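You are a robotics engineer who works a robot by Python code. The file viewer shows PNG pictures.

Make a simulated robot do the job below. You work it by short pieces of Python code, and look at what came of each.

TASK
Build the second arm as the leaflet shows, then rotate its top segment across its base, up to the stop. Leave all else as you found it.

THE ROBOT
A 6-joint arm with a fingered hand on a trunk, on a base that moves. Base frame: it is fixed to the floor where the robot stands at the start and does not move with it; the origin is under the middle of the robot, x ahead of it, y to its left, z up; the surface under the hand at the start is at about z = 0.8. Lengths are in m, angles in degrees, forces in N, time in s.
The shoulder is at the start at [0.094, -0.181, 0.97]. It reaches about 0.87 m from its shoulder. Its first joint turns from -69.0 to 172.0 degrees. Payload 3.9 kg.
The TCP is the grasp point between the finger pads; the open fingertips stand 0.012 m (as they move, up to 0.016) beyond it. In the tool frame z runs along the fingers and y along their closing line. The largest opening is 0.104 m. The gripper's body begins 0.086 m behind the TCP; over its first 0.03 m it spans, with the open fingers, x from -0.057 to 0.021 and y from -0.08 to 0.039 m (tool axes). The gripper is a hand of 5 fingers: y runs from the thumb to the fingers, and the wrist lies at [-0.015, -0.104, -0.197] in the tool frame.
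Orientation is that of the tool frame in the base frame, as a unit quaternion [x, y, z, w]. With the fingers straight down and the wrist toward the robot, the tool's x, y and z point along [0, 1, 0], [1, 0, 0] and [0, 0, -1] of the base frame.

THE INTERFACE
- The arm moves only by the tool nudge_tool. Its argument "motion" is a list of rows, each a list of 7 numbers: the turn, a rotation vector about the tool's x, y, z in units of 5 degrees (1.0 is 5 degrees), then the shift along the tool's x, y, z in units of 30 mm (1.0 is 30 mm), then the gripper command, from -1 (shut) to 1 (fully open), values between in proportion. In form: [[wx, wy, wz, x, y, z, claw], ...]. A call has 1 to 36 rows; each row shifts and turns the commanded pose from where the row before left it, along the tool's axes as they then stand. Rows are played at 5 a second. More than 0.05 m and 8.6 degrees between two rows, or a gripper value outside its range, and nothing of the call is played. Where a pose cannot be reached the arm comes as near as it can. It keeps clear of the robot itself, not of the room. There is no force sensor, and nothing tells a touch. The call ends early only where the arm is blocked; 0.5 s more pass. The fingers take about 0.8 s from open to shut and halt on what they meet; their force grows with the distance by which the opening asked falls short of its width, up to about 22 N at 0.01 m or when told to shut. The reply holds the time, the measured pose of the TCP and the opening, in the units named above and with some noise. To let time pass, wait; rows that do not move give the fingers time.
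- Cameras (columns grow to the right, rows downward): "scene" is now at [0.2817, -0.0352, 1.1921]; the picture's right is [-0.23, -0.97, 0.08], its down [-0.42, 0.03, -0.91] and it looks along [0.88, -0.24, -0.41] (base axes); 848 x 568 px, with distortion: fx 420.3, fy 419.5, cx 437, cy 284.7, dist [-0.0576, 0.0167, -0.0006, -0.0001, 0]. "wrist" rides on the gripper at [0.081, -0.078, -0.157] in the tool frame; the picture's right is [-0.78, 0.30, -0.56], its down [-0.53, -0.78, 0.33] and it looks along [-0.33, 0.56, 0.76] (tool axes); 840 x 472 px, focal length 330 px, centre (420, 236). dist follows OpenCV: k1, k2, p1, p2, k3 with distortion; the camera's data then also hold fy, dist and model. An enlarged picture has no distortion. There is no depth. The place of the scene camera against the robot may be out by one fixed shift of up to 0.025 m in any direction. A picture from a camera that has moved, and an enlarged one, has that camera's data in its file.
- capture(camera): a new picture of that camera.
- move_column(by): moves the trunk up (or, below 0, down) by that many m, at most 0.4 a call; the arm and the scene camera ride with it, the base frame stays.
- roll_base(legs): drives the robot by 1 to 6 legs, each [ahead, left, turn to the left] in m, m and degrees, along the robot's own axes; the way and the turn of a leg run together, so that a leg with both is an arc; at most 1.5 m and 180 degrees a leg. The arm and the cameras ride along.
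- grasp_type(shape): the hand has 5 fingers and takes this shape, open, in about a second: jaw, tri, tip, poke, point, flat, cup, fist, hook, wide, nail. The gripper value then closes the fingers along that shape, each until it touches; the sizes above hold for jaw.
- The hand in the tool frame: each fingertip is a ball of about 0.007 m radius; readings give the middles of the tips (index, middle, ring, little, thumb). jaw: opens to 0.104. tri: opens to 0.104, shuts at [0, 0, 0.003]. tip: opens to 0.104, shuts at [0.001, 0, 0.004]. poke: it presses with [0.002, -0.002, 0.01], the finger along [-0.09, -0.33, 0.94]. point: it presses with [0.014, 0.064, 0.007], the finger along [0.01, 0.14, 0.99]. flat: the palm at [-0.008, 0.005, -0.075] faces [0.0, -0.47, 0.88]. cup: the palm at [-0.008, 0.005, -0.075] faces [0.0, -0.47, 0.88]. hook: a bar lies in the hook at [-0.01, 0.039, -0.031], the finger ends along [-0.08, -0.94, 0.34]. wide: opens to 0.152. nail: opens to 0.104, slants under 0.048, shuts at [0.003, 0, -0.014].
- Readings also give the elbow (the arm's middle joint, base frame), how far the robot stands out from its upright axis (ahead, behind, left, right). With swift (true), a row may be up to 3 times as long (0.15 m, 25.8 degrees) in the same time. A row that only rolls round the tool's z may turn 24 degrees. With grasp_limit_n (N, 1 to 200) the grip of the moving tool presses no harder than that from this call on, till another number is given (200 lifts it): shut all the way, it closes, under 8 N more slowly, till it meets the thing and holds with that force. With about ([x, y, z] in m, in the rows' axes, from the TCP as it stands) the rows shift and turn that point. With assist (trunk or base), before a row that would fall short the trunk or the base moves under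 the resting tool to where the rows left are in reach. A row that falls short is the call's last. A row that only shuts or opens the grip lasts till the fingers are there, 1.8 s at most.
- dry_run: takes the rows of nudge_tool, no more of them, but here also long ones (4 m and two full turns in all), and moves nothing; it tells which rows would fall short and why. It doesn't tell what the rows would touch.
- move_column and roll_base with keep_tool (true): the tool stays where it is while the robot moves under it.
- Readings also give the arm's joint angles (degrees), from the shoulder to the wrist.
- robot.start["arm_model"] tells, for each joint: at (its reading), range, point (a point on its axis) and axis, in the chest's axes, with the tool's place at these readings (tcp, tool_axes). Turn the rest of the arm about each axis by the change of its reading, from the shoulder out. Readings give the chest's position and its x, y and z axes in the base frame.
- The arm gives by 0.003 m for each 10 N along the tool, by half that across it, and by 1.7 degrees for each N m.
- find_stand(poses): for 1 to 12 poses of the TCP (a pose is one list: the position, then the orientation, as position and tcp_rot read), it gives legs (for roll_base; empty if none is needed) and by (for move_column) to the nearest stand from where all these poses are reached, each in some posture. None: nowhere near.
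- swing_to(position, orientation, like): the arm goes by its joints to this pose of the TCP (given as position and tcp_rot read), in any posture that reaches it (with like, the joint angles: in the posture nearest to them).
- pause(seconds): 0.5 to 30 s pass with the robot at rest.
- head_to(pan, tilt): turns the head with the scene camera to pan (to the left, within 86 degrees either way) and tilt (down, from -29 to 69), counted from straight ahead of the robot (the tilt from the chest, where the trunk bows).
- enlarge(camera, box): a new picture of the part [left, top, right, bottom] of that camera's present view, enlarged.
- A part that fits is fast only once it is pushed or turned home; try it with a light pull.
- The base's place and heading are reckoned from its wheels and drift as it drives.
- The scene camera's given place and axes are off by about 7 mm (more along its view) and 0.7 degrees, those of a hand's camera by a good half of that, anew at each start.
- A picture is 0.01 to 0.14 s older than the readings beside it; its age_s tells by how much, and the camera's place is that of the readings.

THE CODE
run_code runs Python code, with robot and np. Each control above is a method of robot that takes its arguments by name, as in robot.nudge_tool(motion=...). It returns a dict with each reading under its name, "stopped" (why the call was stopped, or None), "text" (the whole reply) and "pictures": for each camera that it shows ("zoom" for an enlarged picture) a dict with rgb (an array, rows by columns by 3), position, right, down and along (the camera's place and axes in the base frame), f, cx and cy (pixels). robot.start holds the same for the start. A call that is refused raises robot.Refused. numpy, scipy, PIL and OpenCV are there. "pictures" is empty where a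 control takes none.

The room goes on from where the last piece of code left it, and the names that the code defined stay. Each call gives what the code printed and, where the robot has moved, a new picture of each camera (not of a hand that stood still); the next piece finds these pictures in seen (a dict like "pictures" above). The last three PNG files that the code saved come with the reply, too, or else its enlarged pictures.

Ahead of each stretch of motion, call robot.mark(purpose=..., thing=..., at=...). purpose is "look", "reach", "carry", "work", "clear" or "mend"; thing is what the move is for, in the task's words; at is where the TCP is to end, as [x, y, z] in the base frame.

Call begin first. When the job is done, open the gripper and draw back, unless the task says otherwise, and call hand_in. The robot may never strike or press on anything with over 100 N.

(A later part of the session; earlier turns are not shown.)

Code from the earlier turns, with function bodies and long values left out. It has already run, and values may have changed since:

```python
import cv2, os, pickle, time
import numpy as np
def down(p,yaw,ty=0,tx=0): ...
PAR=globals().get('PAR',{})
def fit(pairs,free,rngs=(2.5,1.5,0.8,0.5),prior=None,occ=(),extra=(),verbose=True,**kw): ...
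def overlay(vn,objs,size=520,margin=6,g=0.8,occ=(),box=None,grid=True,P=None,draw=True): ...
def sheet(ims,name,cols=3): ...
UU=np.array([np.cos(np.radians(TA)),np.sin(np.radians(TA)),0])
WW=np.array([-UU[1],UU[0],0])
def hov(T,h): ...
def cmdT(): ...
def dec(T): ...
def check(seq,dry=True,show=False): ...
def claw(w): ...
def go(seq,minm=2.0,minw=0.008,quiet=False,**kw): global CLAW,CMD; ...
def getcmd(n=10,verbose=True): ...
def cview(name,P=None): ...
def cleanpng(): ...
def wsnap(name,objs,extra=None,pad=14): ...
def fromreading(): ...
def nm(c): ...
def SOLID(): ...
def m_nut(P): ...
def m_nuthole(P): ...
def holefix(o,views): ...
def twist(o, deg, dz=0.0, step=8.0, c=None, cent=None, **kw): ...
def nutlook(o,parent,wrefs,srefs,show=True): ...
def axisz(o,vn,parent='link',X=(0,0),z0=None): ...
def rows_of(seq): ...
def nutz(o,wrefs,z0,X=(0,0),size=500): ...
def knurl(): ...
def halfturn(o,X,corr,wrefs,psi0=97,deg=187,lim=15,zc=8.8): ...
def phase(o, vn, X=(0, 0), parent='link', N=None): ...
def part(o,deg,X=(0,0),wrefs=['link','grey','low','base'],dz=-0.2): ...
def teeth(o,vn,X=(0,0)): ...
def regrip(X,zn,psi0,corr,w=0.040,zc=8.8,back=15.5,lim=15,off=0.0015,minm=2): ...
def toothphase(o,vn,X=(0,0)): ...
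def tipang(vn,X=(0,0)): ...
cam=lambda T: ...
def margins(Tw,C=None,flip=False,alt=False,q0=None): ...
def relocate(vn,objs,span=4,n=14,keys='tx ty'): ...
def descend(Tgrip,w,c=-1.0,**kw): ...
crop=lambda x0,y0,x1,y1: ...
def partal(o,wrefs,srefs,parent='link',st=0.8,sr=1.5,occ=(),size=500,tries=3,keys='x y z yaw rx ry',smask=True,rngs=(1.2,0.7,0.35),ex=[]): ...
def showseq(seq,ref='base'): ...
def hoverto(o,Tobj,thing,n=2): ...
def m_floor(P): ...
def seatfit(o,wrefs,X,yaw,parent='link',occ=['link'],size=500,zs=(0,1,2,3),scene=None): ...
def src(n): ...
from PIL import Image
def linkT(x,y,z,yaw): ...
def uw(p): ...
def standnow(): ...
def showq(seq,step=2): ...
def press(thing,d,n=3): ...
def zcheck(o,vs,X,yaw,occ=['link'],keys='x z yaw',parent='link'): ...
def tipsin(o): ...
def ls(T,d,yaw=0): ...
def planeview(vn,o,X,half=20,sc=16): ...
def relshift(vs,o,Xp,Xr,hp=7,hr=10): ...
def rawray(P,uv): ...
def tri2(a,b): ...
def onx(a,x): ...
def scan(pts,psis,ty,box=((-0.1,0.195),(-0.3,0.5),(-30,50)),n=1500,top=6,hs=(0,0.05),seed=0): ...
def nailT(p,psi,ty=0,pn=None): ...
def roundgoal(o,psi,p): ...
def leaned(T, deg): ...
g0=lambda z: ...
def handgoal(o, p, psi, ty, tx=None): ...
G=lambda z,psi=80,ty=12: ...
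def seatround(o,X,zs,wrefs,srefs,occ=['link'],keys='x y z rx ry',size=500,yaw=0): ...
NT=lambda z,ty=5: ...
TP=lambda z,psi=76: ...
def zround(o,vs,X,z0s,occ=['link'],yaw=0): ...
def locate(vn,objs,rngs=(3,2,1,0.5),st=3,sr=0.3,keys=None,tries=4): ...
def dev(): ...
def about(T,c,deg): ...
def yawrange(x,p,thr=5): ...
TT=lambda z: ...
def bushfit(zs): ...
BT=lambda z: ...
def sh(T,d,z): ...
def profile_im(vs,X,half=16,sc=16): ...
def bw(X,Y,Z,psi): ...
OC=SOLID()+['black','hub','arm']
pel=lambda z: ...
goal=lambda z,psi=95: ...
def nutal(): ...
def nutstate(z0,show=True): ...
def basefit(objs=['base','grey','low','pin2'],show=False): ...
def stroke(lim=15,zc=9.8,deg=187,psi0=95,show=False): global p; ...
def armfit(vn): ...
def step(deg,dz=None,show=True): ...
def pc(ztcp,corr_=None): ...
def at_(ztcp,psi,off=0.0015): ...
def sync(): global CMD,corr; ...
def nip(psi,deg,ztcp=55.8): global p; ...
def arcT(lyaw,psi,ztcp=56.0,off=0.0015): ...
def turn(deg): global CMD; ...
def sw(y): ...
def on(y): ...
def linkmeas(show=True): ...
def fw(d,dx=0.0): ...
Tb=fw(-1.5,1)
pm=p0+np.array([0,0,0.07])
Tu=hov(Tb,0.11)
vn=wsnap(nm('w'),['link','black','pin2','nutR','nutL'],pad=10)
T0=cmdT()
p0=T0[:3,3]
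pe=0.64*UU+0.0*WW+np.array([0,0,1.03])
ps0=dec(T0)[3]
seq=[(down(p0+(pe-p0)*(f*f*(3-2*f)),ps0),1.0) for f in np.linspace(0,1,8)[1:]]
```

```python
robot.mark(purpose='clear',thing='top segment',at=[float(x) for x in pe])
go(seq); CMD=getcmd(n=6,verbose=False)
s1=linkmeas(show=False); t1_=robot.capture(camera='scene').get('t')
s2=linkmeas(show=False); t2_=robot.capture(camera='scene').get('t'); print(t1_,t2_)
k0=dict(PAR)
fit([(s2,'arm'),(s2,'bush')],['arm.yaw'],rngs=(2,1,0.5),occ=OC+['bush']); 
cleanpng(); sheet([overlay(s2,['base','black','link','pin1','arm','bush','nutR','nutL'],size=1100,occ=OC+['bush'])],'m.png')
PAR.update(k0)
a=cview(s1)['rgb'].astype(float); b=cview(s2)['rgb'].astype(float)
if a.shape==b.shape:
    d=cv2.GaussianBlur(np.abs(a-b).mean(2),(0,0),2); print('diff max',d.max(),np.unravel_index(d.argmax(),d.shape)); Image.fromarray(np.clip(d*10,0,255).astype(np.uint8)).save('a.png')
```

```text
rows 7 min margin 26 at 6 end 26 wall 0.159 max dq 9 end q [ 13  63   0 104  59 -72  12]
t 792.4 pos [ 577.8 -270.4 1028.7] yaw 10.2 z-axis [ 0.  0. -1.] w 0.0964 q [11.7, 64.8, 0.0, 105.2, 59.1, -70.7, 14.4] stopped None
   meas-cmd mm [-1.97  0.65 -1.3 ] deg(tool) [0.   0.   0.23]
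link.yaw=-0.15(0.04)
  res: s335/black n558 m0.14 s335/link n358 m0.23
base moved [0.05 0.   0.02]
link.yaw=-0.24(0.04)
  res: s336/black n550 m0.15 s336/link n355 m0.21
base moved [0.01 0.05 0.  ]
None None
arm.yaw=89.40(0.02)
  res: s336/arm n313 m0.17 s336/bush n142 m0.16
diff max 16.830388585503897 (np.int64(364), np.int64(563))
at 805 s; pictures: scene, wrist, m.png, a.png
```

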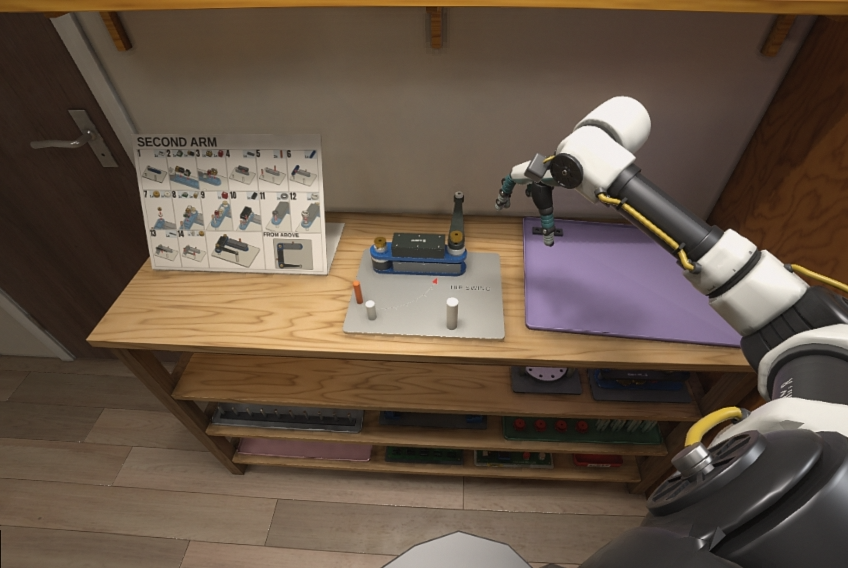

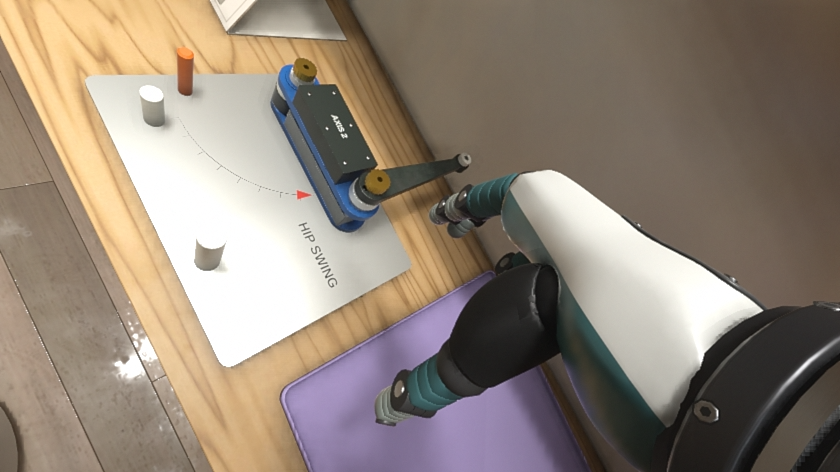

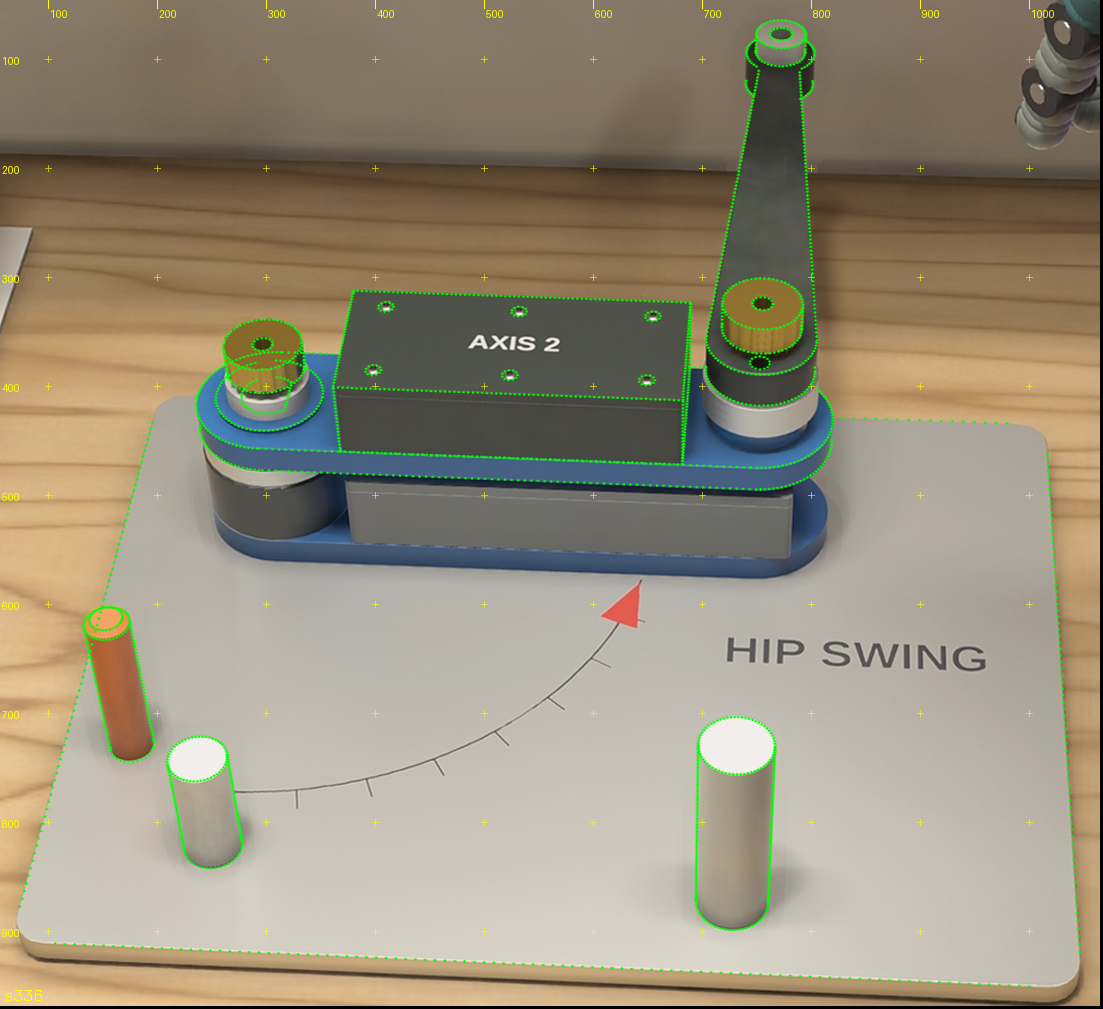

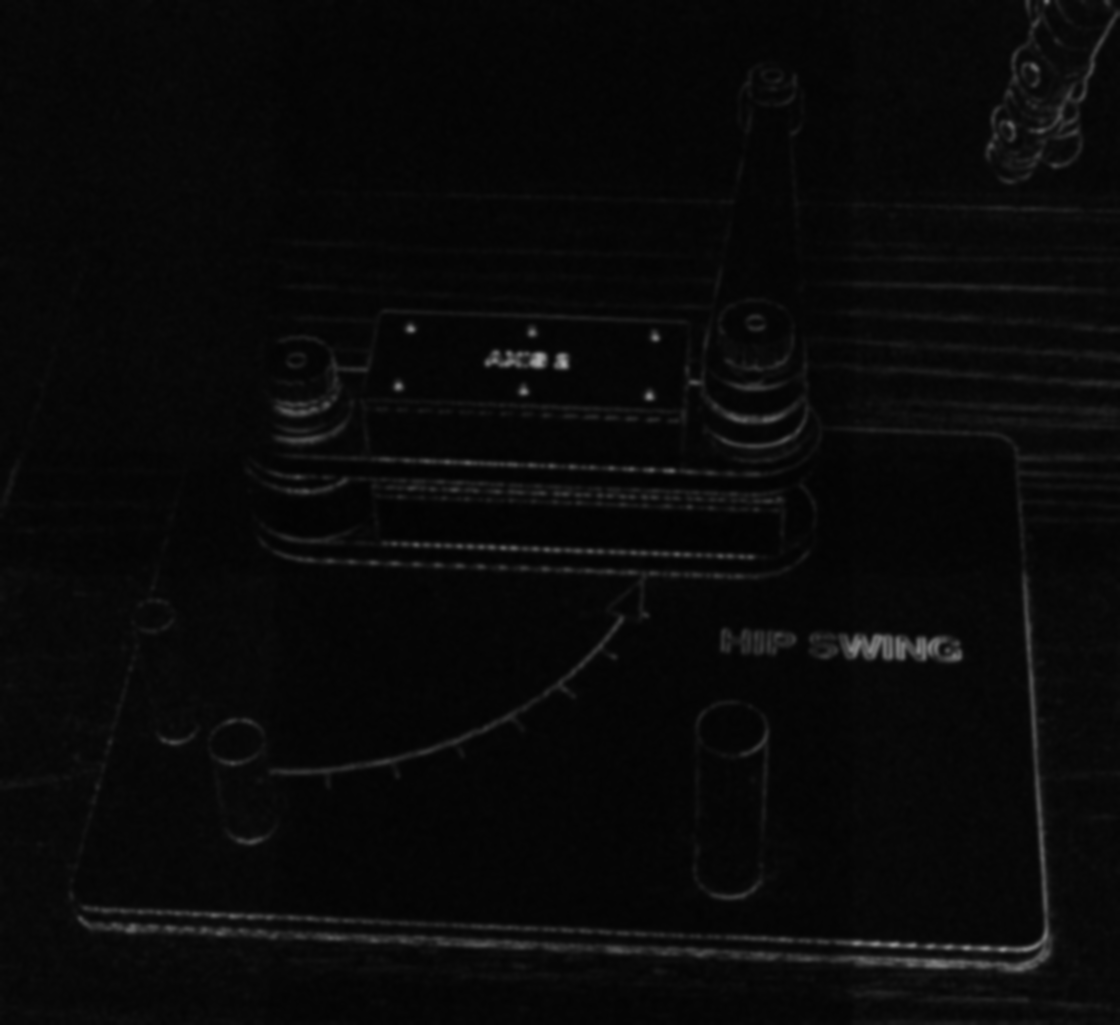

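```python
for i in range(3):
    s=linkmeas(show=False); r=robot.capture(camera='scene'); print(r['text'][:80].replace('\n',' | '))
cleanpng()
```

```text
link.yaw=-0.14(0.04)
  res: s337/black n557 m0.15 s337/link n361 m0.22
base moved [-0.03 -0.04  0.  ]
taken
link.yaw=-0.24(0.04)
  res: s338/black n551 m0.15 s338/link n357 m0.21
base moved [ 0.03  0.04 -0.  ]
taken
link.yaw=-0.14(0.04)
  res: s339/black n559 m0.15 s339/link n362 m0.22
base moved [-0.03 -0.04  0.  ]
taken
at 820 s; pictures: none, as the robot has not moved
```

Request:
hand_in()

```text
Handed in.
```

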